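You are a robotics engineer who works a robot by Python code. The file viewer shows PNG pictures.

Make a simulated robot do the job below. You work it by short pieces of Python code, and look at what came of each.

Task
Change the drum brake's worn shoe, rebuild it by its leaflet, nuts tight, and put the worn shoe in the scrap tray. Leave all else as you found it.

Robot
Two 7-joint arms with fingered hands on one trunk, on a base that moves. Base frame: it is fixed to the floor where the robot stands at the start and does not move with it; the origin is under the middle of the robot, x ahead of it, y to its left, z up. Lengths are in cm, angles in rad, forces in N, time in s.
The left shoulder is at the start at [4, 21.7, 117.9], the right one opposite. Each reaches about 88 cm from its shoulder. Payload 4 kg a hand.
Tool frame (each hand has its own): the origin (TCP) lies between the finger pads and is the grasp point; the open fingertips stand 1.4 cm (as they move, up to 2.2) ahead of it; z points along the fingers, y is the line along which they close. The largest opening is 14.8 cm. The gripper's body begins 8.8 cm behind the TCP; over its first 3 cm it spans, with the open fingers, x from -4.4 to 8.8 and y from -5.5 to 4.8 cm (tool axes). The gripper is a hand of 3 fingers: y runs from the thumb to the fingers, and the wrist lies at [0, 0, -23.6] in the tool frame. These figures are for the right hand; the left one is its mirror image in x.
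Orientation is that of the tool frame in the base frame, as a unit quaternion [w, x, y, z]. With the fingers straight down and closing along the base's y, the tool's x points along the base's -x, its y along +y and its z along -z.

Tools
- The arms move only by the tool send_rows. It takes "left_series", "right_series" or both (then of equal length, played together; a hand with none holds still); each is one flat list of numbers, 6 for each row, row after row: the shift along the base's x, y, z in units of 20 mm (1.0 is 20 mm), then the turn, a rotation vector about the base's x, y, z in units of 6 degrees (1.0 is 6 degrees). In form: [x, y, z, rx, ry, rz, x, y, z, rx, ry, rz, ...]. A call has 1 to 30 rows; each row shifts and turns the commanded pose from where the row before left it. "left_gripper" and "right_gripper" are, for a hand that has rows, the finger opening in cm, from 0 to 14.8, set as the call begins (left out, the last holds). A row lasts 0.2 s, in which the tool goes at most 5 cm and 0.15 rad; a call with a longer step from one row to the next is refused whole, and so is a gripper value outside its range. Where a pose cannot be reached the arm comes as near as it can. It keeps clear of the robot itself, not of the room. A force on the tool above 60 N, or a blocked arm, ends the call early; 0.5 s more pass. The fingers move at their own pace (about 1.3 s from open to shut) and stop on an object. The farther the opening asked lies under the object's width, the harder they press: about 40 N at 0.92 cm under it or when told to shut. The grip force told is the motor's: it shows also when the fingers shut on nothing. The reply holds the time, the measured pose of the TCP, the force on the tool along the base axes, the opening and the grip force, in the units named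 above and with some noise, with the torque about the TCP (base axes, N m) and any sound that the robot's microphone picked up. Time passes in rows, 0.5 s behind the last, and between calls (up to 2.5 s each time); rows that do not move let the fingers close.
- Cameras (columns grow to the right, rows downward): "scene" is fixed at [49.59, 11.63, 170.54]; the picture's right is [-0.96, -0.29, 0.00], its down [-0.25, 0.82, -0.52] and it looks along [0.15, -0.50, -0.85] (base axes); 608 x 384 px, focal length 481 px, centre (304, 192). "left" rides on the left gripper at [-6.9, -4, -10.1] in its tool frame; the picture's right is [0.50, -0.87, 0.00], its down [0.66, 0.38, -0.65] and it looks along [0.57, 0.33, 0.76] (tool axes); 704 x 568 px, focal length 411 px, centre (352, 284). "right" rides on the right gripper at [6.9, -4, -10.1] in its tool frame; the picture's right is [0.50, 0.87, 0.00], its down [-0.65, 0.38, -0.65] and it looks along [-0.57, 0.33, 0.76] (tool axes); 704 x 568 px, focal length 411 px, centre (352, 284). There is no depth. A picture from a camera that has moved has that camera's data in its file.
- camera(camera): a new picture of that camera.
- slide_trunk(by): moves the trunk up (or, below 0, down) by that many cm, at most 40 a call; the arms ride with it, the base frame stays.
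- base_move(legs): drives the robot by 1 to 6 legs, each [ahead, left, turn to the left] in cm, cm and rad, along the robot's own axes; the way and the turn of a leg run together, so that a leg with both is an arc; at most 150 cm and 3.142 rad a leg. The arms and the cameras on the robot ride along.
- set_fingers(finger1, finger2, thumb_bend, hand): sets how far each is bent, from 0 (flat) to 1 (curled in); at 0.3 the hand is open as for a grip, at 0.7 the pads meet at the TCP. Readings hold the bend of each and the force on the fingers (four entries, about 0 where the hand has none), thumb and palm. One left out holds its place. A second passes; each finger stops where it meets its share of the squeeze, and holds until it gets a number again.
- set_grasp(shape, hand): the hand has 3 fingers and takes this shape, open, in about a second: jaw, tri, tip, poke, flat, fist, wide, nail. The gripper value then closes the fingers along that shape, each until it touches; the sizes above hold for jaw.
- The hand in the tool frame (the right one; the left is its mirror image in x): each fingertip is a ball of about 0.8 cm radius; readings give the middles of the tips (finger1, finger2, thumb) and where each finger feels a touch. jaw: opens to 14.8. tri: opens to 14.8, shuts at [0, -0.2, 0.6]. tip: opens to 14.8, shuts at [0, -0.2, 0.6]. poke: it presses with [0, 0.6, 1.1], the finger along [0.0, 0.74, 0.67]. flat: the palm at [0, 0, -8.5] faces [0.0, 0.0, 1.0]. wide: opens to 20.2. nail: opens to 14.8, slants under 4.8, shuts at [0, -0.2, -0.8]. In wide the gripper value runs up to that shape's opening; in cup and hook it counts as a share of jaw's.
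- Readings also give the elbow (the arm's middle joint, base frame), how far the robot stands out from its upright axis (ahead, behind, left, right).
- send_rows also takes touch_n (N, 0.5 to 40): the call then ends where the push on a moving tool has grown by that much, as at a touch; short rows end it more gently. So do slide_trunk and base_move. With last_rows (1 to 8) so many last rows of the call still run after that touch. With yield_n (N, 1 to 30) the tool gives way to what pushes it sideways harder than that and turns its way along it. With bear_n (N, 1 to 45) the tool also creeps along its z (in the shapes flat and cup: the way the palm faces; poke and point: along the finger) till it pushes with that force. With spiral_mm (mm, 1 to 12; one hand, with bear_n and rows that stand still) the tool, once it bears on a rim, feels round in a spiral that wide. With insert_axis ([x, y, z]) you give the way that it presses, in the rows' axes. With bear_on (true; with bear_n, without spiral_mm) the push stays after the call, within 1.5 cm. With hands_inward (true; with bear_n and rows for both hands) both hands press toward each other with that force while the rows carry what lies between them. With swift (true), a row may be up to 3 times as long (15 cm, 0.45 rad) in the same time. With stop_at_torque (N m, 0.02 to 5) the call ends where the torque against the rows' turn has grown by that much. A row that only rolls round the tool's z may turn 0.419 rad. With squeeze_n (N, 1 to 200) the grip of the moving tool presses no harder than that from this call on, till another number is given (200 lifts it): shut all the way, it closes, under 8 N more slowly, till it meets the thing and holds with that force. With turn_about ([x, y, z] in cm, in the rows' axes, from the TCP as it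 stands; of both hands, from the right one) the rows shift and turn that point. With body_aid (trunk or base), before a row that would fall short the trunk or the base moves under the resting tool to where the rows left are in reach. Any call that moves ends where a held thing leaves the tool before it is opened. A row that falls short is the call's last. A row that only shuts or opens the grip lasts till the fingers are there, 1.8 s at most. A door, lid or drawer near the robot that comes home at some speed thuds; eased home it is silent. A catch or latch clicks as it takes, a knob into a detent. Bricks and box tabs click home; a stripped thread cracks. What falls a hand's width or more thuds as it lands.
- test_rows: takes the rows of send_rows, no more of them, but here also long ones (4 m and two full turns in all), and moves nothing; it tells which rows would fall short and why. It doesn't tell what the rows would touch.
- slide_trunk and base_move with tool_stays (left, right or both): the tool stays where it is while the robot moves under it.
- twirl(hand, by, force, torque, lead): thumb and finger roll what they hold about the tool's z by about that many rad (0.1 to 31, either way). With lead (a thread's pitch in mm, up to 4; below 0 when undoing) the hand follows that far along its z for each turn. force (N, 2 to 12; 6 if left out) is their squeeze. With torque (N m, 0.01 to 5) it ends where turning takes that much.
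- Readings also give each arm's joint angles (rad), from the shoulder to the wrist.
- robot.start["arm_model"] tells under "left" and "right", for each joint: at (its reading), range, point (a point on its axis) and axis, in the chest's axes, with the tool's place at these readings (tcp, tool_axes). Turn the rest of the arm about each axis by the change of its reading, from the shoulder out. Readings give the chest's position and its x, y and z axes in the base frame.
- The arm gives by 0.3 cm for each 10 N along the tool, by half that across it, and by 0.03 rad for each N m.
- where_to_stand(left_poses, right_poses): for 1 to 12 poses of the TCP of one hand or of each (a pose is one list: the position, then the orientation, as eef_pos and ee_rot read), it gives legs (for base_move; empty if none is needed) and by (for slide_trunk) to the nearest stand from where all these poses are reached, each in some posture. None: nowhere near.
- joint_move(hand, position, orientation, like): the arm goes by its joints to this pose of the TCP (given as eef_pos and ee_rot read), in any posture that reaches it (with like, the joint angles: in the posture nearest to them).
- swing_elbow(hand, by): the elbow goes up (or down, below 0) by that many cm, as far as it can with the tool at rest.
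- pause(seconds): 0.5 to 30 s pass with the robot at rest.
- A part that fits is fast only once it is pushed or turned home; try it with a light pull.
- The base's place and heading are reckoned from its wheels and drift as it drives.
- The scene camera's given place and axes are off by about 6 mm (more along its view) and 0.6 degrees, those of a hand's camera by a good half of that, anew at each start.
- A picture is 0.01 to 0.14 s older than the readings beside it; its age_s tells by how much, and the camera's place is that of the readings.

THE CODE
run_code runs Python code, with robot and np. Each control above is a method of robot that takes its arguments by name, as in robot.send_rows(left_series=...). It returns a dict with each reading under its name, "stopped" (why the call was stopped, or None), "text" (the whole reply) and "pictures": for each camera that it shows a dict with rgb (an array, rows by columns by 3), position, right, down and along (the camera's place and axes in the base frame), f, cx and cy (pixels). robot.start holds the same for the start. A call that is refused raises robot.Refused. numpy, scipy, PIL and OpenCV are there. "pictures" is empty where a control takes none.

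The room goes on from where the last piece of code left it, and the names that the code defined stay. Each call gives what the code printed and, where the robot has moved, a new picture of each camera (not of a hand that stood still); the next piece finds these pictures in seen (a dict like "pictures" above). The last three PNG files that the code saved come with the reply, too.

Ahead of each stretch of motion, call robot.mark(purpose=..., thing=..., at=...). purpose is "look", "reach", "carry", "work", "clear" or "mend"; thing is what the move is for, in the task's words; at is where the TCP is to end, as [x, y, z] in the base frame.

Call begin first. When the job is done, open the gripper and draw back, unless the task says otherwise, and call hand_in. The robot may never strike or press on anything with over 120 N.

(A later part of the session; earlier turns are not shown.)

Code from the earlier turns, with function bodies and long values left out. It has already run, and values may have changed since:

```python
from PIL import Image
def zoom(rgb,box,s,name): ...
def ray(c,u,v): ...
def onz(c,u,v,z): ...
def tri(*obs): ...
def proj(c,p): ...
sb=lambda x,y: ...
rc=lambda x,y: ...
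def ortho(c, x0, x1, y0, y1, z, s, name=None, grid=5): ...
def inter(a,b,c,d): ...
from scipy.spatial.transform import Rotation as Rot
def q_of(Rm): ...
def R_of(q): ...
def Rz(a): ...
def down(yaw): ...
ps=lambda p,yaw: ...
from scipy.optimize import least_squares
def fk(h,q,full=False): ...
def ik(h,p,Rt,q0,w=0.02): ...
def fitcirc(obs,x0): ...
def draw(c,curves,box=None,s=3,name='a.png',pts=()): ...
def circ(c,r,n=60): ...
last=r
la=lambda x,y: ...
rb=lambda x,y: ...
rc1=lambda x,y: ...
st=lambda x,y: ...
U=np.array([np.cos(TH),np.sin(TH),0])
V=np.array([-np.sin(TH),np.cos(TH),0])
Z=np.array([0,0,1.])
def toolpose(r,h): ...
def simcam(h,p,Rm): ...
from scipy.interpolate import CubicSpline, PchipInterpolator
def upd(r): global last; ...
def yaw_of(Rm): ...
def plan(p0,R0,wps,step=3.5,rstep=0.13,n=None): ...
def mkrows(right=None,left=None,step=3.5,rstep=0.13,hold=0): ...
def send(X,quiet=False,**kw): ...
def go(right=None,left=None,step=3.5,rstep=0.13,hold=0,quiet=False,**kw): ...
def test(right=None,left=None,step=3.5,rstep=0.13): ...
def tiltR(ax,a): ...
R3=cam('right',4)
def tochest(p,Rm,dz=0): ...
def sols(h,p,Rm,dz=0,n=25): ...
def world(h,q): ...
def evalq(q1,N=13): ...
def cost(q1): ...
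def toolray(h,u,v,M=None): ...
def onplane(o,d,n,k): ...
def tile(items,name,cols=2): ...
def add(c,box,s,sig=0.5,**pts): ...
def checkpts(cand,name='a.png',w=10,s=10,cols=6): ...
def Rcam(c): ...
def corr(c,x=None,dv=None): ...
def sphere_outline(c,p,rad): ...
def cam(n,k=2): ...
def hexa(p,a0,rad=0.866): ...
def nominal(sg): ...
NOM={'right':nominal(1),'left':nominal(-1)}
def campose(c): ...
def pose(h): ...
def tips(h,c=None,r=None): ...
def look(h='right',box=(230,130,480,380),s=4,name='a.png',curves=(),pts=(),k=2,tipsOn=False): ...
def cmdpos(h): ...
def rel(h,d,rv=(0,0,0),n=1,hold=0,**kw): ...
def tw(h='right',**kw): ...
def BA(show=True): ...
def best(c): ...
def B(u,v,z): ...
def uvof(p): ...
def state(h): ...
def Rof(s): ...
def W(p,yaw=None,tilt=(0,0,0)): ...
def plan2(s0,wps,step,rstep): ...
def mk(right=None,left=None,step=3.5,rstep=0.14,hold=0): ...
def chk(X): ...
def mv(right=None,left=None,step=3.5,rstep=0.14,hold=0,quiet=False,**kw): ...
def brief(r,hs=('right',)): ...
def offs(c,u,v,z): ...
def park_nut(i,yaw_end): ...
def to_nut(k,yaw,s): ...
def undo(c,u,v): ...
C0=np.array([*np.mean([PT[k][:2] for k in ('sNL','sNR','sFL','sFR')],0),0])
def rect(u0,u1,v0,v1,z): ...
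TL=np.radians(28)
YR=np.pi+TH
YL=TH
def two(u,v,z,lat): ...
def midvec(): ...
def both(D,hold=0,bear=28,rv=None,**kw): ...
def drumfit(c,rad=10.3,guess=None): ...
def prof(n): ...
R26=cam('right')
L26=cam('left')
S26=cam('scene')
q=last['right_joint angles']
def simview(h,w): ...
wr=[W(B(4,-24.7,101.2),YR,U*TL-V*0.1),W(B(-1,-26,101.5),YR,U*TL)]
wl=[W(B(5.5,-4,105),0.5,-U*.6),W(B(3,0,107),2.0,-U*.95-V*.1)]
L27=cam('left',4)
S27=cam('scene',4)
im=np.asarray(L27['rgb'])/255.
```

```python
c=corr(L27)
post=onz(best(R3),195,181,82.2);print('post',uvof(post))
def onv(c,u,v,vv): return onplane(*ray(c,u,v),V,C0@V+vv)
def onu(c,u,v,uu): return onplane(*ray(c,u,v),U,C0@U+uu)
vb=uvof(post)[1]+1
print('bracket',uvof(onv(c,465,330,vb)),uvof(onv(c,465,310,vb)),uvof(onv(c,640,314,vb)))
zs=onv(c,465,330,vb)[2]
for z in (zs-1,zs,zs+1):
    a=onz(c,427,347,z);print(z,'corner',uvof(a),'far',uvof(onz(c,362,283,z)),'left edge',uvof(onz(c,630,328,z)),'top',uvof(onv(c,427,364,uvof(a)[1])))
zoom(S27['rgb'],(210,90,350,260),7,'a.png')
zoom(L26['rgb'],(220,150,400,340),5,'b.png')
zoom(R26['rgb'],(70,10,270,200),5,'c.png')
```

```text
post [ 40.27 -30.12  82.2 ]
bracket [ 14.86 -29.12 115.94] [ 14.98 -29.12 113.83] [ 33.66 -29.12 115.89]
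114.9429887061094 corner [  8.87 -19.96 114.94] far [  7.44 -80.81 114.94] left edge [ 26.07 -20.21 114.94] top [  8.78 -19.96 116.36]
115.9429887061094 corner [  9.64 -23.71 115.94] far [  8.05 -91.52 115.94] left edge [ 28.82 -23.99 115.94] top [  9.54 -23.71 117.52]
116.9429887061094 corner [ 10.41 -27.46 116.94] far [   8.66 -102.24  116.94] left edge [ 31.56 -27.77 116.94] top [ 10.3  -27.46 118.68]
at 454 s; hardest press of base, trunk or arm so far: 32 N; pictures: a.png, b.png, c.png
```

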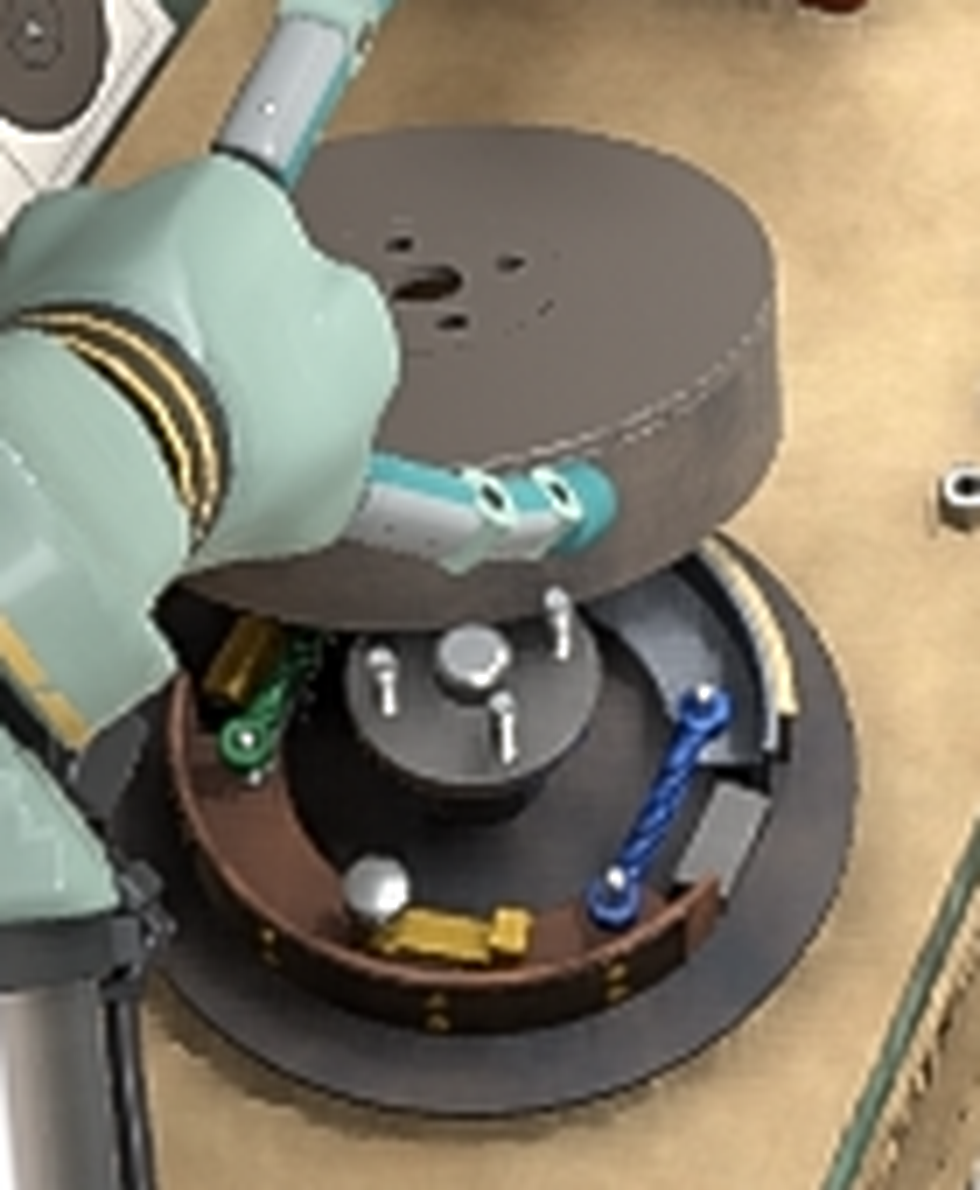

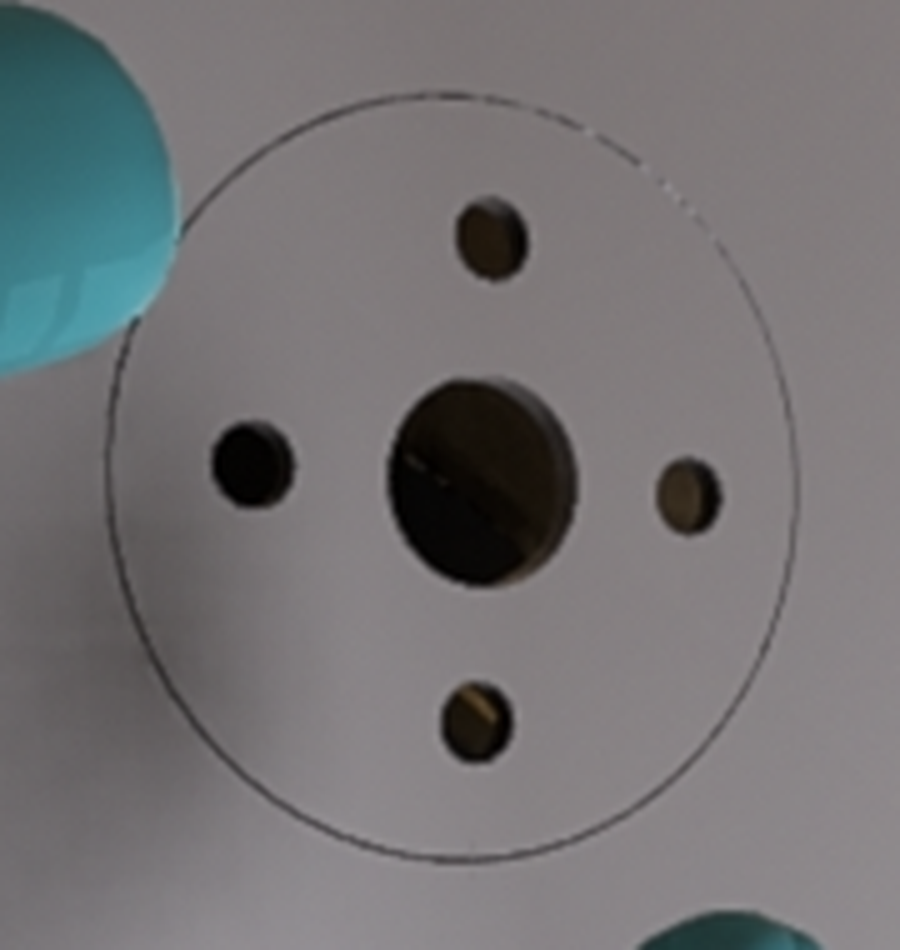

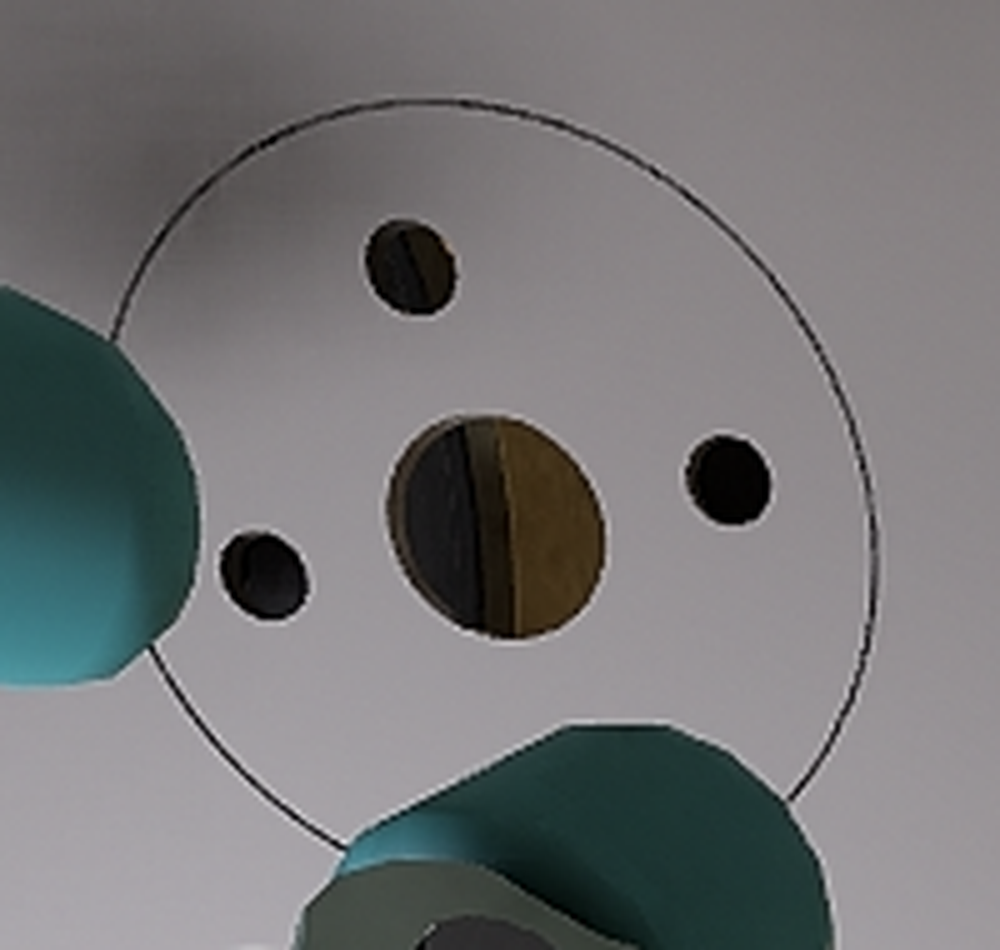

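```python
HOLE={'FL':(1.83,1.83),'FR':(1.83,-1.83),'NL':(-1.83,1.83),'NR':(-1.83,-1.83),'C':(0,0)}
Rb=np.stack([U,V,Z],1)
def drumpts(x,loc): return B(*x[:3])+np.array(loc)@(Rb@Rot.from_rotvec(x[3:6]).as_matrix()).T
def fitdrum(obs,x0,rim=()):
    def f(x):
        e=[(proj(c,drumpts(x,[*HOLE[k],0]))-np.array([u,v]))*w for c,k,u,v,w in obs]
        Rd=Rb@Rot.from_rotvec(x[3:6]).as_matrix();n=Rd[:,2];cc=B(*x[:3])
        e2=[(np.linalg.norm(onplane(*ray(c,u,v),n,cc@n)-cc)-rad)*15 for c,u,v,rad in rim]
        return np.r_[np.concatenate(e),e2]
    s=least_squares(f,x0);print('drum',s.x[:3],np.degrees(s.x[3:]),'res',s.fun.round(1));return s.x
cl,cr,cs_=corr(L26),corr(R26),corr(S27)
obs=[(cl,k,x/5+220,y/5+150,1) for k,(x,y) in dict(FR=(492,239),FL=(253,465),NR=(689,496),NL=(477,722),C=(483,483)).items()]+[(cr,k,x/5+70,y/5+10,1) for k,(x,y) in dict(FL=(411,268),NL=(264,576),FR=(728,480),C=(497,527)).items()]+[(cs_,k,x/7+210,y/7+90,1) for k,(x,y) in dict(FR=(401,244),NR=(511,264),NL=(453,322),C=(427,283)).items()]
rim=[(cl,265,42,10.3),(cl,455,240,10.3),(cl,290,439,10.3),(cl,93,200,10.3),(cr,356,120,10.3),(cr,200,290,10.3),(cr,327,0,10.3)]
xd=fitdrum(obs,[5,-13,93,0.3,0.1,0],rim)
a=np.linspace(0,2*np.pi,73);ring=lambda r,z:np.stack([r*np.cos(a),r*np.sin(a),z+0*a],1)
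Rd=Rb@Rot.from_rotvec(xd[3:]).as_matrix();print('normal uv',Rb.T@Rd[:,2],np.degrees(np.arccos(Rd[2,2])))
for H in (5.4,5.8):
    bt=drumpts(xd,ring(10.3,-H));i=bt[:,2].argmin();j=bt[:,2].argmax();print(H,uvof(bt[i]),uvof(bt[j]))
draw(cs_,[drumpts(xd,ring(10.3,0)),drumpts(xd,ring(10.3,-5.6))],(210,90,350,260),7,'a.png')
ortho(cs_,55,90,-65,-20,87,26,'b.png');
```

```text
drum [  6.06 -10.73  91.91] [18.76 11.89 -1.55] res [-0.  -1.3  0.2 -1.8 -0.3 -1.3 -0.2 -1.6  0.2 -1.8 -1.1  0.6 -1.1  0.3 -1.2  0.7 -1.3  0.7 -0.1  0.9 -0.4  0.6  0.   0.8 -0.1  0.7 -0.3 -0.2  1.4
 -0.4  1.8  0.4  3.3]
normal uv [ 0.2  -0.32  0.93] 22.20508089896042
5.4 [ 10.27 -16.94  83.02] [-0.28 -1.05 90.8 ]
5.8 [ 10.19 -16.81  82.65] [-0.36 -0.92 90.43]
at 454 s; hardest press of base, trunk or arm so far: 32 N; pictures: a.png, b.png
```

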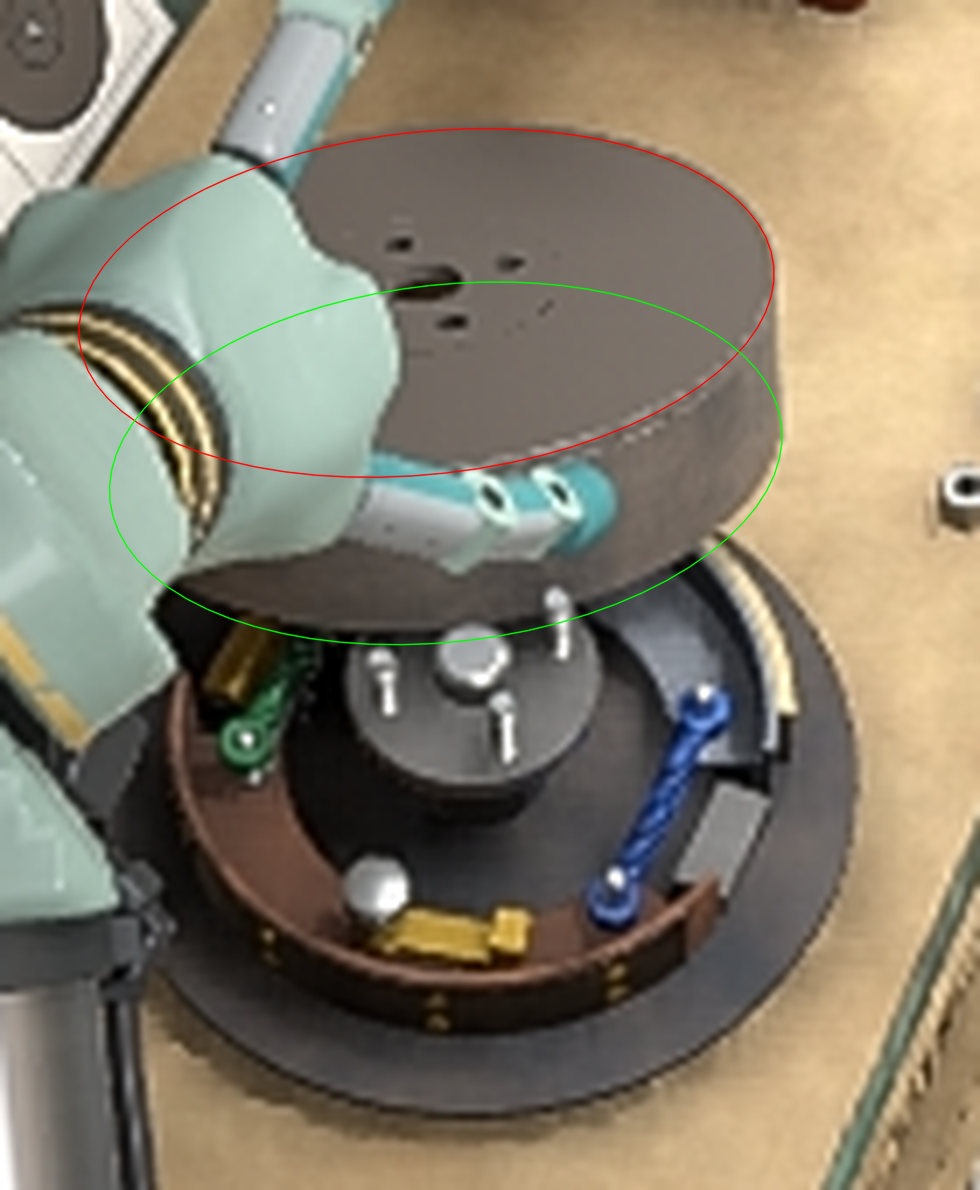

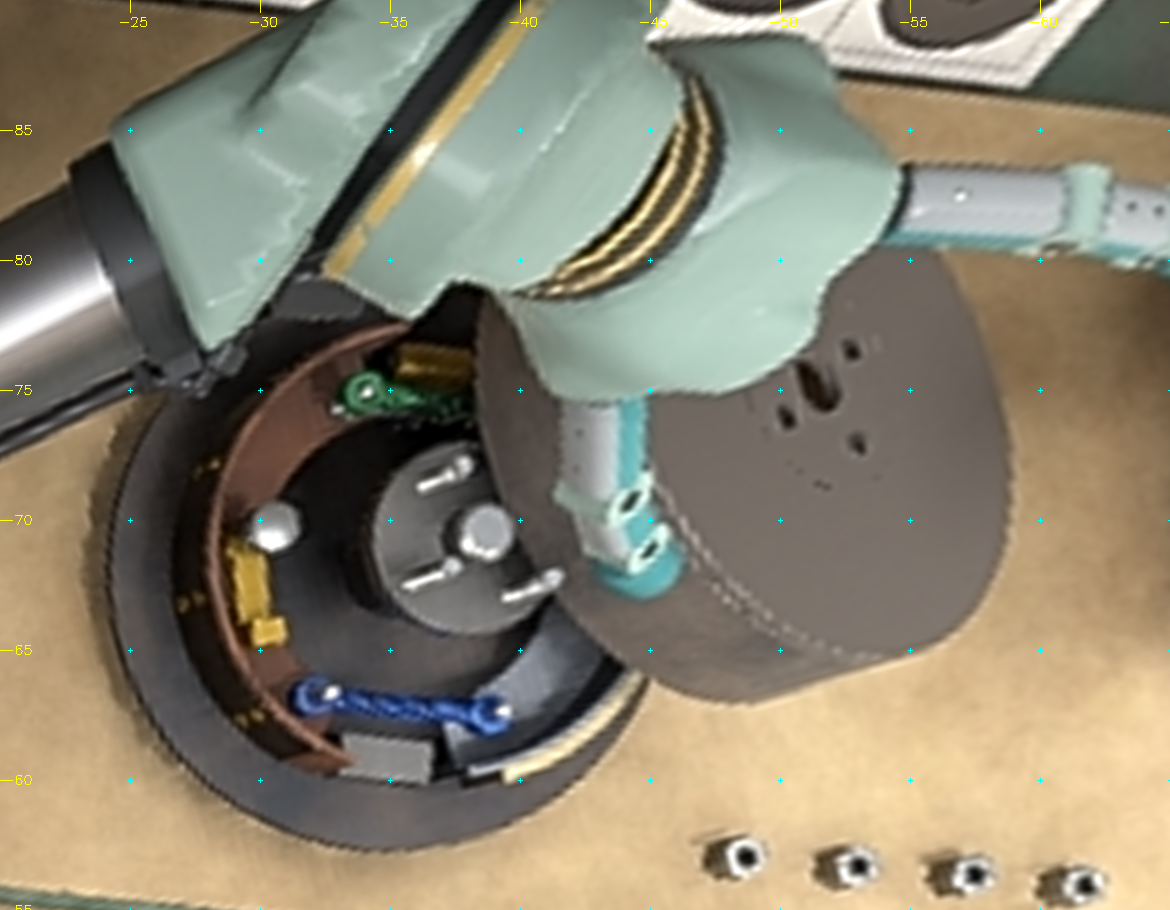

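```python
c=corr(L27);p,Rm=pose('right');wc=p-23.6*Rm[:,2];print('wrist',uvof(wc),[uvof(x) for x in world('right',last['right_joint angles'])[2]])
for nm,(x,y),dv in [('top',(765,305),0),('far',(686,380),0),('neck',(716,450),3),('cam',(600,495),9),('camtop',(622,475),9)]:
    print(nm,uvof(onv(c,704-x/2,568-y/2,uvof(wc)[1]+dv)))
zoom(np.rot90(np.asarray(L27['rgb'])/255.,2)**0.7*255,(260,120,560,320),4.5,'a.png')
S27c=corr(S27)
sp=lambda x,y:(x/7+210,y/7+90)
print('tri tests')
for nm,xy,z in [('cupL',(377,886),88.5),('bluepinL',(615,880),88.7),('bluepinR',(705,692),88.7),('greenpinL',(246,738),88.7)]:
    print(nm,uvof(onz(S27c,*sp(*xy),z)))
```

```text
wrist [ -0.17 -37.46 122.21] [array([-43.63, -14.58, 118.39]), array([-43.64, -21.6 , 118.4 ]), array([-38.53, -31.23, 119.43]), array([-23.95, -52.3 , 121.95]), array([-15.16, -49.03, 122.36]), array([ -0.48, -37.15, 122.61]), array([ -0.68, -34.51, 117.8 ])]
top [ -1.43 -37.46 127.17]
far [  3.91 -37.46 122.81]
neck [  2.39 -34.46 117.47]
cam [  8.44 -28.46 114.25]
camtop [  7.24 -28.46 115.18]
tri tests
cupL [ 0.12  6.59 88.5 ]
bluepinL [-5.96  4.07 88.7 ]
bluepinR [-6.05 -2.54 88.7 ]
greenpinL [ 5.47  3.71 88.7 ]
at 454 s; hardest press of base, trunk or arm so far: 32 N; pictures: a.png
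```

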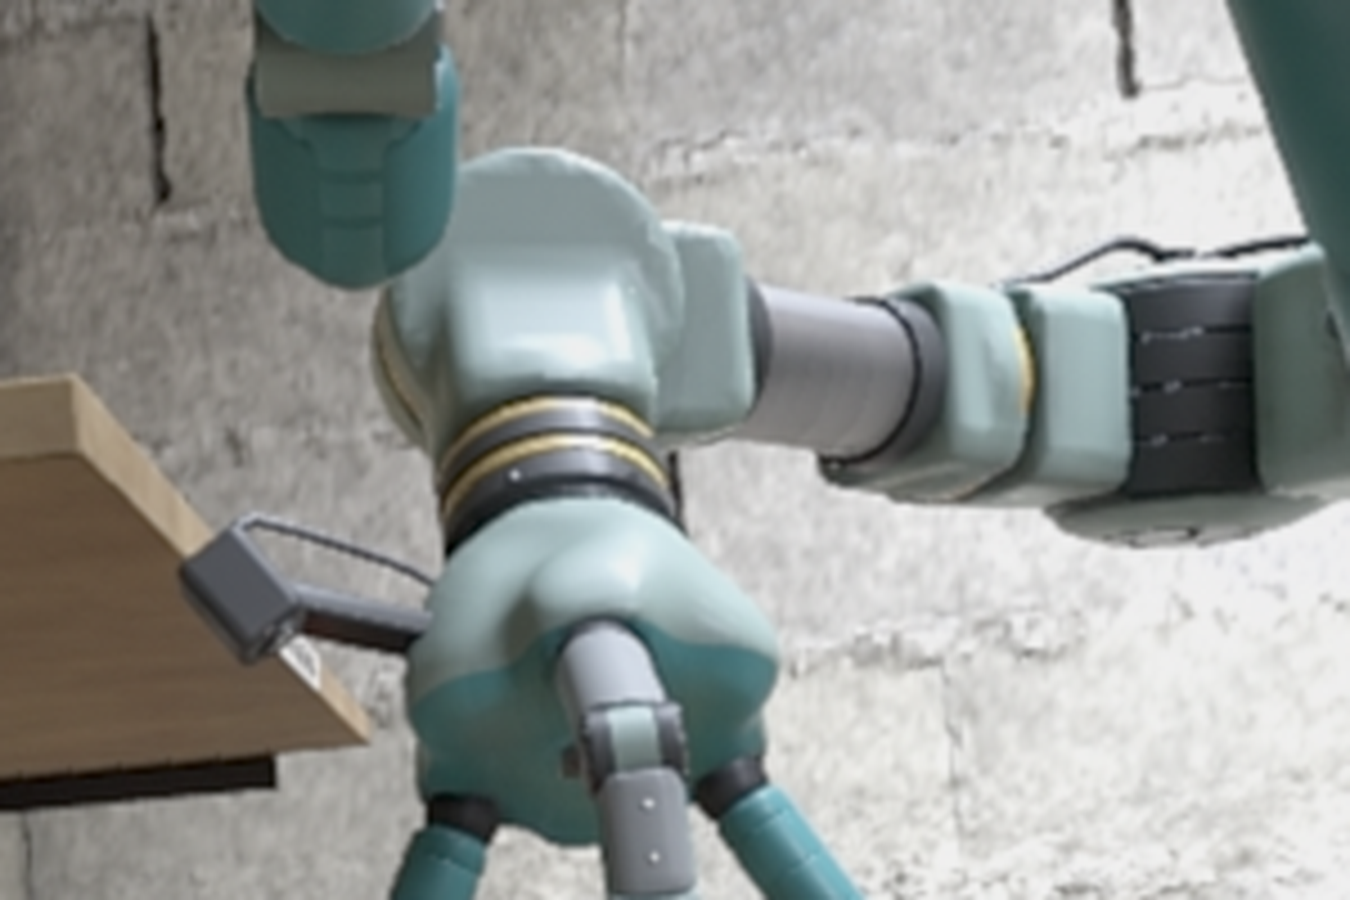

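```python
HD=5.1
def loc(P): P=np.atleast_2d(P)-C0;return np.stack([P@U,P@V,P[:,2]],1)
def dcyl(Q,c,r,top):
    a=np.linalg.norm(Q[:,:2]-c,axis=1)-r;b=Q[:,2]-top
    return np.where((a>0)&(b>0),np.hypot(a,b),np.maximum(a,b))
def dbox(Q,lo,hi):
    d=np.maximum(np.array(lo)-Q,Q-np.array(hi));return np.linalg.norm(np.maximum(d,0),axis=1)+np.minimum(d.max(1),0)
def dshelf(Q): return np.minimum(dbox(Q,(9.3,-120,115.8),(42,-23,118)),dbox(Q,(14.5,-32,113.6),(42,-28,116)))
def dbrake(Q):
    d=[dcyl(Q,(0,0),11.3,84.4),dcyl(Q,(0,0),9.8,88.9),dcyl(Q,(0,0),7.8,89.5),dcyl(Q,(0,0),3.7,89.8),dcyl(Q,(0,0),1.1,91.0)]+[dcyl(Q,HOLE[k],0.4,92.25) for k in ('FL','FR','NL','NR')]
    return np.min(d,0)
def dtray(Q): return dbox(Q,(0.2,-44.2,80),(20.5,-33,86.4))
def finger_pts(w):
    rt=w/2+0.8
    dj=np.interp(w,[0,2.5,8,14.8],[2.4,3.5,5.4,7.75]);mj=np.interp(w,[0,2.5,8,14.8],[4.4,4.9,6.1,6.6])
    pr=np.array([[rt+.15,0.55,0.95],[(rt+dj)/2+.1,-0.55,1.05],[dj,-1.7,1.0],[(dj+mj)/2,-3.1,1.0],[mj,-4.6,1.15],[(mj+4.2)/2,-6.7,1.15]])
    return np.array([[r*np.cos(a),r*np.sin(a),z,k] for a in np.radians([30,150,270]) for r,z,k in pr])
def body_pts(h):
    sg=1 if h=='right' else -1
    return np.array([[0,0,-11,5.2],[0,0,-17,3.2],[0,0,-20,4.2],[0,0,-23.6,5.3],[sg*7.5,-4.3,-11,2.3],[sg*5,-3,-12,2]])
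def clr(h,p,Rm,w):
    F=finger_pts(w);Bd=body_pts(h);A=np.r_[F,Bd];Q=loc(p+A[:,:3]@Rm.T)
    return (dshelf(Q)-A[:,3]).min(),(dbrake(Q)-A[:,3]).min(),(dtray(Q)-A[:,3]).min(),(Q[:,2]-A[:,3]).min()-83.25
def Rdrum(x): return Rb@Rot.from_rotvec(x[3:6]).as_matrix()@Rb.T
def handrel(h,th,tipz,off):
    la=10.29+off-(2.4*np.cos(th)-0.6*np.sin(th));z=tipz+2.4*np.sin(th)+0.6*np.cos(th);sg=-1 if h=='right' else 1
    return V*sg*la+Z*z,tiltR(U,-sg*th)@down(YR if h=='right' else YL)
THS={'right':np.radians(32),'left':np.radians(28)}
def handat(h,x,tipz=-2.0,off=0,up=0):
    t,Rm=handrel(h,THS[h],tipz+up,off);Q=Rdrum(x);return B(*x[:3])+Q@t,Q@Rm
def drumclr(x):
    Q=loc(drumpts(x,np.r_[ring(10.3,-HD),ring(9.8,-HD),ring(10.3,-HD+1),ring(9.8,-HD+1.5)]))
    return dbrake(Q).min(),dtray(Q).min(),Q[:,2].min()-83.25
def report(x,tipz=-1.6,off=-0.4):
    print(np.r_[x[:3],np.degrees(x[3:])].round(1),'drum(brake,tray,mat)',np.round(drumclr(x),1),'R(shelf,brake,tray,mat)',np.round(clr('right',*handat('right',x,tipz,off),8.4),1),'L',np.round(clr('left',*handat('left',x,tipz,off),8.4)[:2],1))
rv0=xd[3:].copy()
KP=np.array([xd,np.r_[xd[:3]+[0.4,-0.5,2.4],rv0],np.r_[8.2,-14.5,94.0,rv0*.95],np.r_[10.2,-19.0,92.3,rv0*.8],np.r_[11.0,-21.0,90.5,rv0*.35],[11.0,-21.0,89.0,0,0,0],[11.0,-21.0,88.35,0,0,0]])
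fpk=PchipInterpolator(np.arange(len(KP)),KP)
for t in np.arange(0,len(KP)-.99,.5): report(fpk(t))
```

```text
[  6.1 -10.7  91.9  18.8  11.9  -1.5] drum(brake,tray,mat) [ 0.1 13.8  0. ] R(shelf,brake,tray,mat) [6.4 6.6 6.3 2.1] L [18.4  1.4]
[  6.2 -10.9  93.6  18.8  11.9  -1.5] drum(brake,tray,mat) [ 0.5 13.7  1.7] R(shelf,brake,tray,mat) [4.8 7.8 7.7 3.7] L [17.6  3. ]
[  6.5 -11.2  94.3  18.8  11.9  -1.5] drum(brake,tray,mat) [ 1.  13.4  2.4] R(shelf,brake,tray,mat) [4.  8.6 8.2 4.5] L [17.   3.7]
[  7.2 -12.5  94.2  18.5  11.7  -1.5] drum(brake,tray,mat) [ 1.1 12.1  2.4] R(shelf,brake,tray,mat) [4.  9.7 7.6 4.4] L [16.   3.7]
[  8.2 -14.5  94.   17.8  11.3  -1.5] drum(brake,tray,mat) [ 2.5 10.   2.3] R(shelf,brake,tray,mat) [ 3.9 11.4  6.   4.3] L [14.5  4.2]
[  9.3 -16.9  93.3  16.8  10.6  -1.4] drum(brake,tray,mat) [2.4 7.4 1.8] R(shelf,brake,tray,mat) [ 4.1 13.4  4.1  3.9] L [13.1  5. ]
[ 10.2 -19.   92.3  15.    9.5  -1.2] drum(brake,tray,mat) [1.7 5.1 1.1] R(shelf,brake,tray,mat) [ 4.3 15.3  2.6  3.2] L [11.8  4.3]
[ 10.7 -20.3  91.4  11.2   7.1  -0.9] drum(brake,tray,mat) [2.  3.3 0.8] R(shelf,brake,tray,mat) [ 3.4 16.4  1.7  3.1] L [12.1  3.1]
[ 11.  -21.   90.5   6.6   4.2  -0.5] drum(brake,tray,mat) [2.9 2.2 0.8] R(shelf,brake,tray,mat) [ 2.3 16.8  1.2  3.2] L [13.5  2.2]
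[ 11.  -21.   89.7   2.4   1.5  -0.2] drum(brake,tray,mat) [2.  1.9 0.8] R(shelf,brake,tray,mat) [ 1.5 16.5  1.3  3.3] L [15.4  1.3]
[ 11. -21.  89.   0.   0.   0.] drum(brake,tray,mat) [2.1 1.7 0.7] R(shelf,brake,tray,mat) [ 1.3 16.1  1.2  3.1] L [16.6  0.8]
[ 11.  -21.   88.6   0.    0.    0. ] drum(brake,tray,mat) [2.1 1.7 0.2] R(shelf,brake,tray,mat) [ 1.7 16.   0.8  2.7] L [16.8  0.4]
[ 11.  -21.   88.4   0.    0.    0. ] drum(brake,tray,mat) [2.1 1.7 0. ] R(shelf,brake,tray,mat) [ 2.  15.9  0.7  2.5] L [16.8  0.3]
at 454 s; hardest press of base, trunk or arm so far: 32 N; pictures: none, as the robot has not moved
```

```python
THS['right']=np.radians(36)
def toW(p,Rm,ref):
    zt=Rm[:,2];ax=np.cross([0,0,-1.],zt);s=np.linalg.norm(ax);tilt=ax/s*np.arctan2(s,-zt[2]) if s>1e-9 else np.zeros(3)
    y=yaw_of(Rot.from_rotvec(-tilt).as_matrix()@Rm);y+=2*np.pi*np.round((ref-y)/(2*np.pi));return np.r_[p,y,tilt]
def ddrum(Q,x):
    L=(Q-x[:3])@Rot.from_rotvec(x[3:]).as_matrix();return dcyl(L,(0,0),10.3,0)
def trace(X,w,xdr=None,every=1):
    for h,x in X.items():
        s=state(h);p=s[:3].copy();Rm=Rof(s);out=[]
        for a_ in x:
            for k in range(2):
                p=p+a_[:3];Rm=Rot.from_rotvec(a_[3:]*np.radians(3)).as_matrix()@Rm
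                c=list(clr(h,p,Rm,w[h]))
                if xdr is not None:
                    A=np.r_[finger_pts(w[h]),body_pts(h)];c.append((ddrum(loc(p+A[:,:3]@Rm.T),xdr)-A[:,3]).min())
                out.append(c)
        out=np.array(out);print(h,len(x),'rows; min clearance shelf,brake,tray,mat,drum',out.min(0).round(1),'at',out.argmin(0)//2)
KP[-3:,0]=11.6;KP[-3:,1]=-21.1;KP[3,0]=10.6
fpk=PchipInterpolator(np.arange(len(KP)),KP)
for t in np.arange(3,len(KP)-.99,.5): report(fpk(t))
gr=toW(*handat('right',xd,-2.0,0.8),YR);gl=toW(*handat('left',xd,-2.0,0.8),YL)
ar=toW(*handat('right',xd,-2.0,1.6,3.0),YR);al=toW(*handat('left',xd,-2.0,1.6,3.0),YL)
print(uvof(gr[:3]),gr[3:],uvof(gl[:3]),gl[3:])
mid=ar.copy();mid[:3]=B(1.5,-25,94.5)
wr=[mid,ar];wl=[W(B(5,2,103),0.6,-U*.45),al]
X=mk(wr,wl,step=2.5);print(chk(X));trace(X,dict(right=8,left=12),xd)
X2=mk(wr+[gr]+[toW(*handat('right',k,-1.6,-.4),YR) for k in KP[1:]],wl+[gl]+[toW(*handat('left',k,-1.6,-.4),YL) for k in KP[1:]],step=4.5);print(chk(X2))
```

```text
[ 10.6 -19.   92.3  15.    9.5  -1.2] drum(brake,tray,mat) [1.8 5.1 1.1] R(shelf,brake,tray,mat) [ 5.4 15.9  2.3  3.2] L [11.8  4.3]
[ 11.3 -20.4  91.4  11.2   7.1  -0.9] drum(brake,tray,mat) [2.3 3.3 0.8] R(shelf,brake,tray,mat) [ 4.5 17.1  1.5  3.1] L [12.   3.3]
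[ 11.6 -21.1  90.5   6.6   4.2  -0.5] drum(brake,tray,mat) [3.1 2.1 0.8] R(shelf,brake,tray,mat) [ 3.3 17.5  1.1  3.2] L [13.4  2.6]
[ 11.6 -21.1  89.7   2.4   1.5  -0.2] drum(brake,tray,mat) [2.3 1.8 0.8] R(shelf,brake,tray,mat) [ 2.4 17.2  1.1  3.3] L [15.3  1.7]
[ 11.6 -21.1  89.    0.    0.    0. ] drum(brake,tray,mat) [2.5 1.6 0.7] R(shelf,brake,tray,mat) [ 2.1 16.9  1.   3.1] L [16.5  1. ]
[ 11.6 -21.1  88.6   0.    0.    0. ] drum(brake,tray,mat) [2.5 1.6 0.2] R(shelf,brake,tray,mat) [ 2.5 16.7  0.7  2.7] L [16.7  0.7]
[ 11.6 -21.1  88.4   0.    0.    0. ] drum(brake,tray,mat) [2.5 1.6 0. ] R(shelf,brake,tray,mat) [ 2.8 16.6  0.5  2.5] L [16.7  0.6]
[  5.47 -19.69  88.8 ] [2.95 0.97 0.06 0.  ] [ 6.55 -1.86 94.52] [-0.07 -0.14  0.22  0.  ]
every row is in reach
left fingertips at the last pose, as now bent (base frame): [[82.6, -35.8, 94.9], [68.8, -34.6, 97.8], [75.0, -47.3, 98.2]]
right fingertips at the last pose, as now bent (base frame): [[76.1, -59.4, 88.3], [68.1, -58.8, 89.9], [73.6, -55.1, 94.8]]
right 19 rows; min clearance shelf,brake,tray,mat,drum [ 1.5 10.4  5.5  4.   1.7] at [ 0 18 14 18 18]
left 19 rows; min clearance shelf,brake,tray,mat,drum [18.1  4.6 25.7 11.   3. ] at [18 18 18 18 18]
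every row is in reach
left fingertips at the last pose, as now bent (base frame): [[86.4, -47.8, 86.0], [72.2, -46.5, 86.0], [78.2, -58.0, 91.7]]
right fingertips at the last pose, as now bent (base frame): [[81.4, -68.6, 86.8], [73.2, -68.0, 86.8], [77.8, -62.5, 91.0]]
at 454 s; hardest press of base, trunk or arm so far: 32 N; pictures: scene
```

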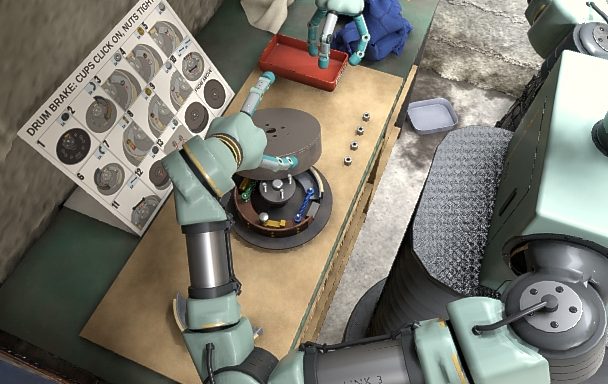

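```python
robot.mark(purpose='mend',thing='brake drum',at=list(gr[:3]))
r=send(X,left_gripper=8)
print(r['right_elbow'],r['right_joint angles'],r['left_joint angles'])
R28=cam('right');L28=cam('left')
for c,nm in ((R28,'a.png'),(L28,'b.png')):
    draw(corr(c),[drumpts(xd,ring(10.3,0)),drumpts(xd,ring(10.3,-HD))]+[drumpts(xd,ring(.45,0)+[*HOLE[k],0]) for k in ('FL','FR','NL','NR')],None,1.6,nm)
```

```text
t=458.8 stop=None
 right p=[72.55, -58.35, 91.28] yaw=2.777 z=[-0.049, 0.824, -0.565] F=[-0.3, 0.5, 0.8] T=[0.0, 0.0, 0.01] w=7.94 gf=0.0 ff=[0.0, 0.0, 0.0, 0.1, 0.0, 0.0]
 left p=[75.64, -39.0, 97.48] yaw=-0.053 z=[-0.225, -0.143, -0.964] F=[-0.4, 0.0, 0.0] T=[0.02, -0.01, -0.01] w=7.99 gf=0.0 ff=[0.1, 0.0, 0.0, 0.0, 0.0, 0.0]
  >> hardest press of base, trunk or arm so far: 32 N
  >> stops so far: 1, the hardest at 89 N
[46.62, -81.61, 111.9] [1.342, 0.836, -1.606, 1.176, -1.068, 1.508, -1.862] [1.635, 0.12, -1.618, 1.068, -1.836, 1.89, -1.206]
at 459 s; hardest press of base, trunk or arm so far: 32 N; pictures: scene, right, left, a.png, b.png
```

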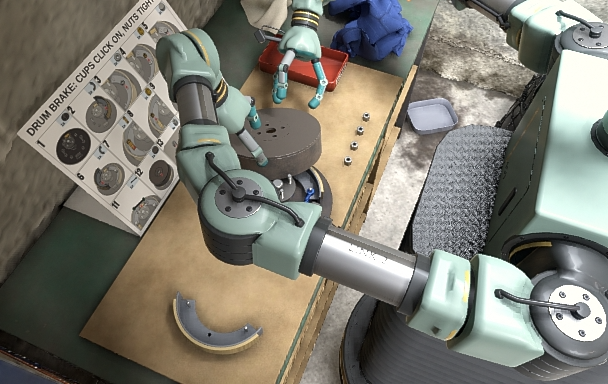

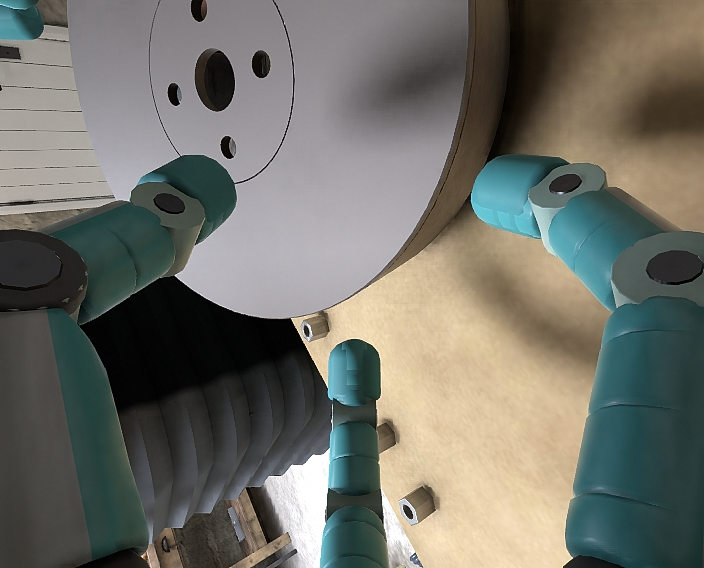

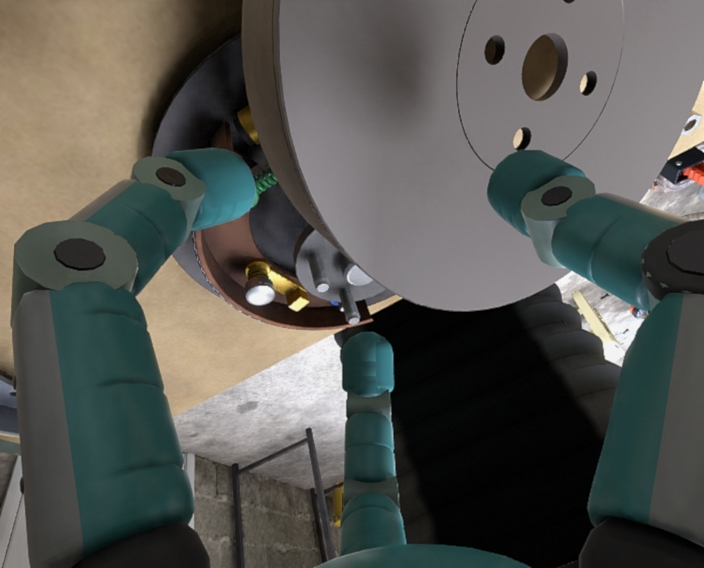

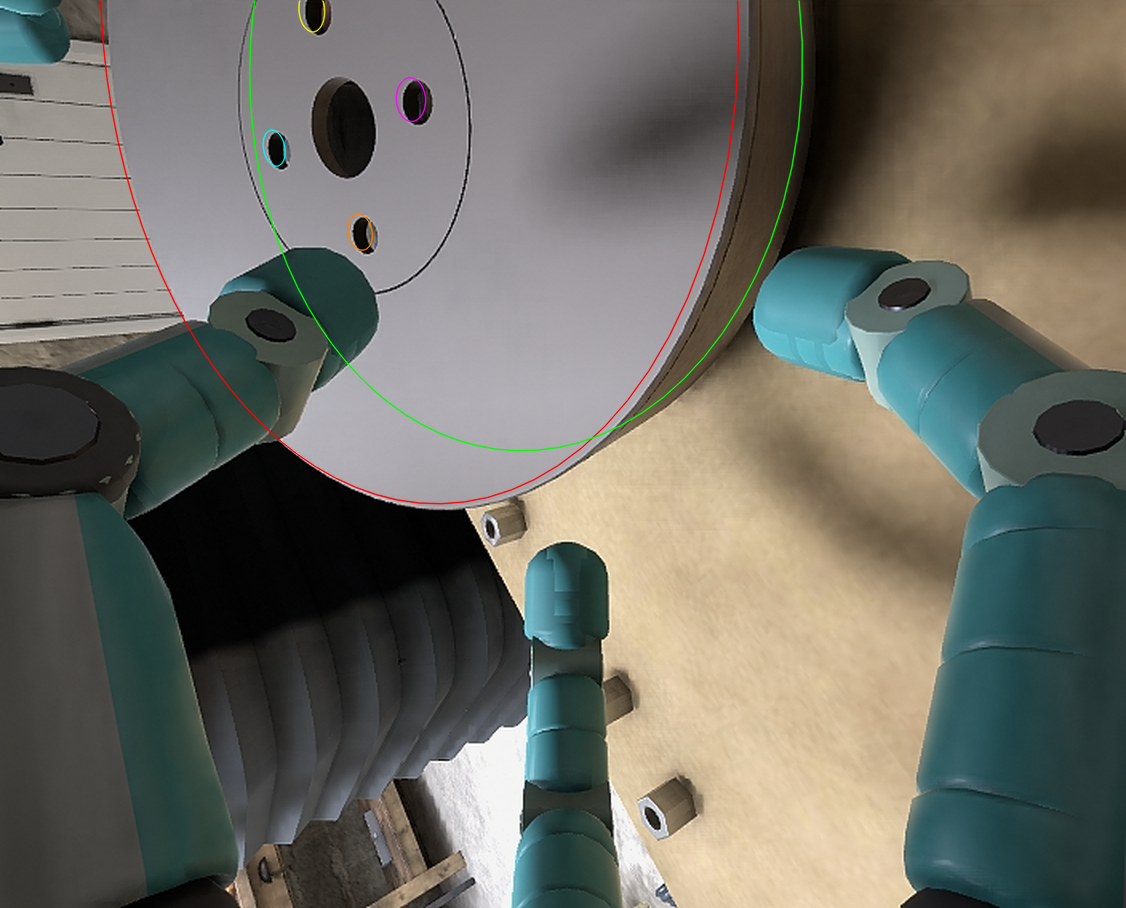

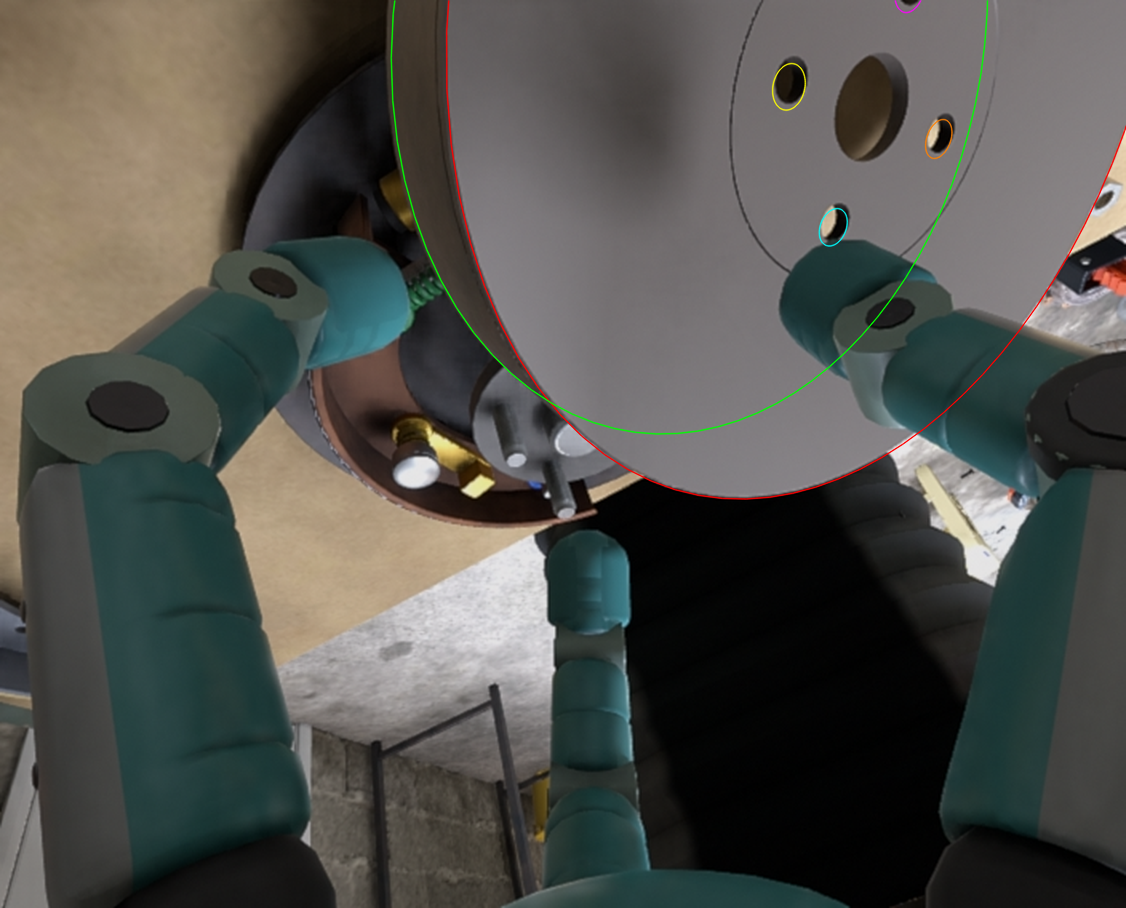

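```python
cr,cl=corr(R28),corr(L28)
obs=[(cr,k,x/1.6,y/1.6,1) for k,(x,y) in dict(FR=(417,102),NL=(279,151),NR=(365,235),C=(344,127)).items()]+[(cl,k,x/1.6,y/1.6,1) for k,(x,y) in dict(FL=(791,80),NR=(941,134),NL=(835,222),C=(871,107)).items()]
rim=[(cr,x/1.6,y/1.6,10.3) for x,y in [(750,40),(440,510),(640,412),(110,20),(200,350)]]+[(cl,x/1.6,y/1.6,10.3) for x,y in [(444,40),(742,499),(520,366),(1080,228)]]
xd=fitdrum(obs,xd,rim)
g=lambda h,off,up:toW(*handat(h,xd,-2.0,off,up),YR if h=='right' else YL)
r=mv([g('right',1.0,0.8),g('right',0.3,0)],[g('left',1.0,0.8),g('left',0.3,0)],step=1.2)
def drummid(x):
    return [float(a) for a in drumpts(x,[0,0,-1.8])-pose('right')[0]]
r=send({'right':np.zeros((10,6)),'left':np.zeros((10,6))},hands_inward=True,bear_n=38,turn_about=drummid(xd))
def tipsindrum(x):
    for h in ('right','left'): print(h,[((uvof(t)-x[:3])@Rot.from_rotvec(x[3:]).as_matrix()).round(2) for t in tips(h)])
tipsindrum(xd)
```

```text
drum [  6.07 -10.85  91.76] [18.64 12.54 -1.51] res [ 1.1  0.4  0.6 -0.5  0.5 -0.4 -0.1  0.8 -0.8  0.5 -0.5 -0.2 -0.1 -0.4 -0.4  1.3  0.3  1.7  3.5 -2.4  2.3  1.3  2.5  3.1 -2.9]
t=460.3 stop=None
 right p=[72.34, -56.18, 88.78] yaw=2.756 z=[-0.058, 0.827, -0.559] F=[-0.7, 0.0, 1.0] T=[0.03, 0.02, -0.01] w=7.94 gf=0.0 ff=[0.1, 0.1, 0.0, 0.0, 0.0, 0.0]
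 left p=[74.87, -39.34, 94.2] yaw=-0.051 z=[-0.225, -0.143, -0.964] F=[-0.4, 0.2, -0.1] T=[0.03, 0.0, 0.04] w=7.99 gf=0.1 ff=[0.0, 0.0, 0.0, 0.0, 0.0, 0.1]
  >> hardest press of base, trunk or arm so far: 32 N
  >> stops so far: 1, the hardest at 89 N
t=462.9 stop=None
 right p=[72.87, -54.83, 89.28] yaw=2.775 z=[-0.056, 0.8, -0.598] F=[-6.9, -38.0, -9.8] T=[-0.84, 0.09, 0.46] w=8.66 gf=0.1 ff=[17.7, 22.6, 0.0, 0.0, 0.1, 0.1]
 left p=[75.04, -41.07, 93.69] yaw=-0.045 z=[-0.223, -0.107, -0.969] F=[3.2, 42.2, 17.2] T=[0.92, 0.22, -0.44] w=8.81 gf=0.0 ff=[19.3, 27.7, 0.0, 0.0, 0.0, 0.1]
  >> left_mean force: [2.59, 22.48, 10.29]
  >> left_touch: [[-4.16, 2.79, 0.67], [4.54, 3.09, 0.69], -]
  >> right_mean force: [-3.26, -21.76, -2.94]
  >> right_touch: [[4.26, 2.57, 0.79], [-4.28, 2.87, 0.88], -]
  >> hardest press of base, trunk or arm so far: 32 N
  >> stops so far: 1, the hardest at 89 N
right [array([ 4.67, -9.58, -2.38]), array([-4.45, -9.82, -2.35]), array([ 0.22, -3.19,  1.98])]
left [array([ 4.75,  9.65, -2.11]), array([-4.39,  9.73, -2.03]), array([0.38, 2.46, 1.49])]
at 463 s; hardest press of base, trunk or arm so far: 32 N; pictures: scene, right, left
```

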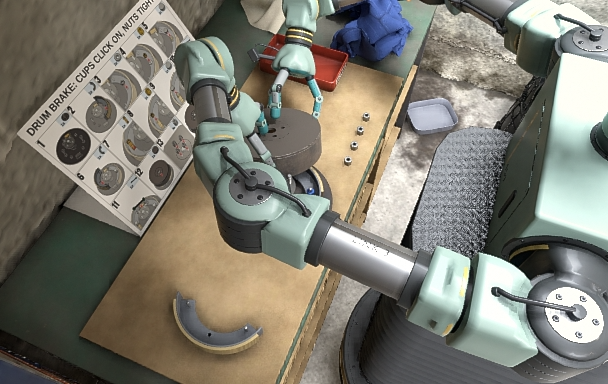

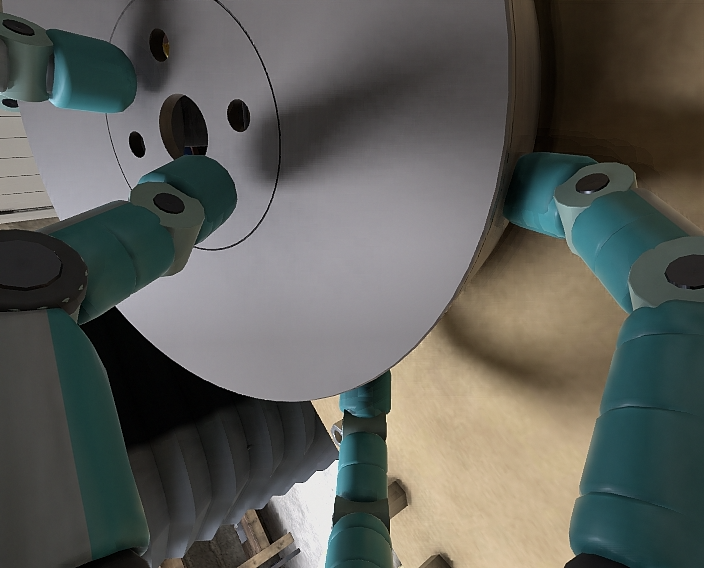

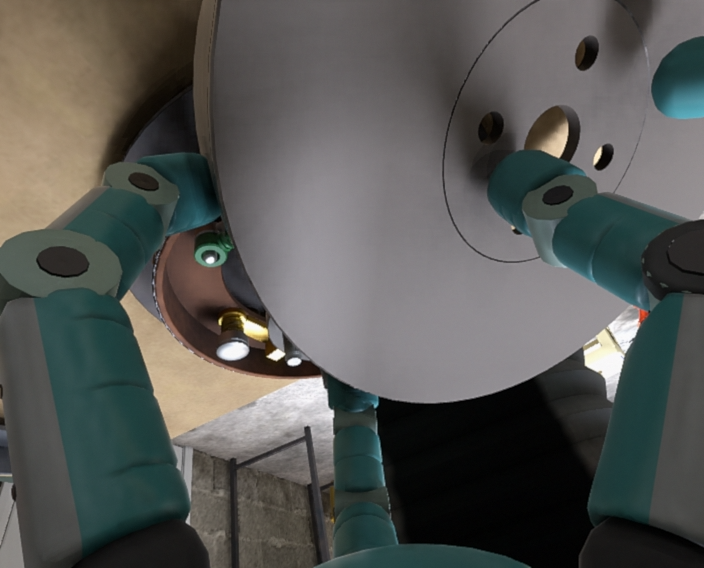

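```python
def both(D,hold=0,bear=38,rv=None,x=None,**kw):
    D=np.atleast_2d(np.array(D,float));X=np.c_[D/2,np.zeros((len(D),3)) if rv is None else np.array(rv)/np.radians(6)]
    X=np.r_[X,np.zeros((hold,6))]
    return send({'right':X,'left':X},hands_inward=True,bear_n=bear,turn_about=drummid(x),**kw)
D=np.outer([.08,.12,.16,.18,.18,.17,.11],Z*3.8)+np.outer([0,0,.1,.2,.25,.25,.2],U*.4-V*.6)
r=both(D,hold=2,x=xd)
R29=cam('right');L29=cam('left');S29=cam('scene')
tile([(R29,(100,0,300,200),3.4),(L29,(460,0,660,200),3.4)],'a.png')
```

```text
t=466.4 stop=None
 right p=[72.92, -56.43, 91.62] yaw=2.777 z=[-0.058, 0.8, -0.597] F=[-5.5, -33.5, -26.3] T=[-0.53, -0.14, 0.47] w=8.31 gf=0.1 ff=[22.3, 26.9, 0.0, 0.0, 0.0, 0.1]
 left p=[75.6, -41.07, 97.05] yaw=-0.054 z=[-0.223, -0.121, -0.967] F=[5.5, 33.5, 0.0] T=[0.25, 0.09, -0.52] w=8.05 gf=0.2 ff=[18.8, 24.5, 0.0, 0.1, 0.1, 0.0]
  >> left_mean force: [5.47, 35.53, 0.79]
  >> left_touch: [[-4.08, 1.59, 0.78], [4.3, 1.65, 0.82], -]
  >> right_mean force: [-5.95, -35.2, -26.96]
  >> right_touch: [[4.17, 2.07, 0.89], [-4.36, 2.15, 0.87], -]
  >> hardest press of base, trunk or arm so far: 32 N
  >> stops so far: 1, the hardest at 89 N
at 466 s; hardest press of base, trunk or arm so far: 32 N; pictures: scene, right, left, a.png
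```

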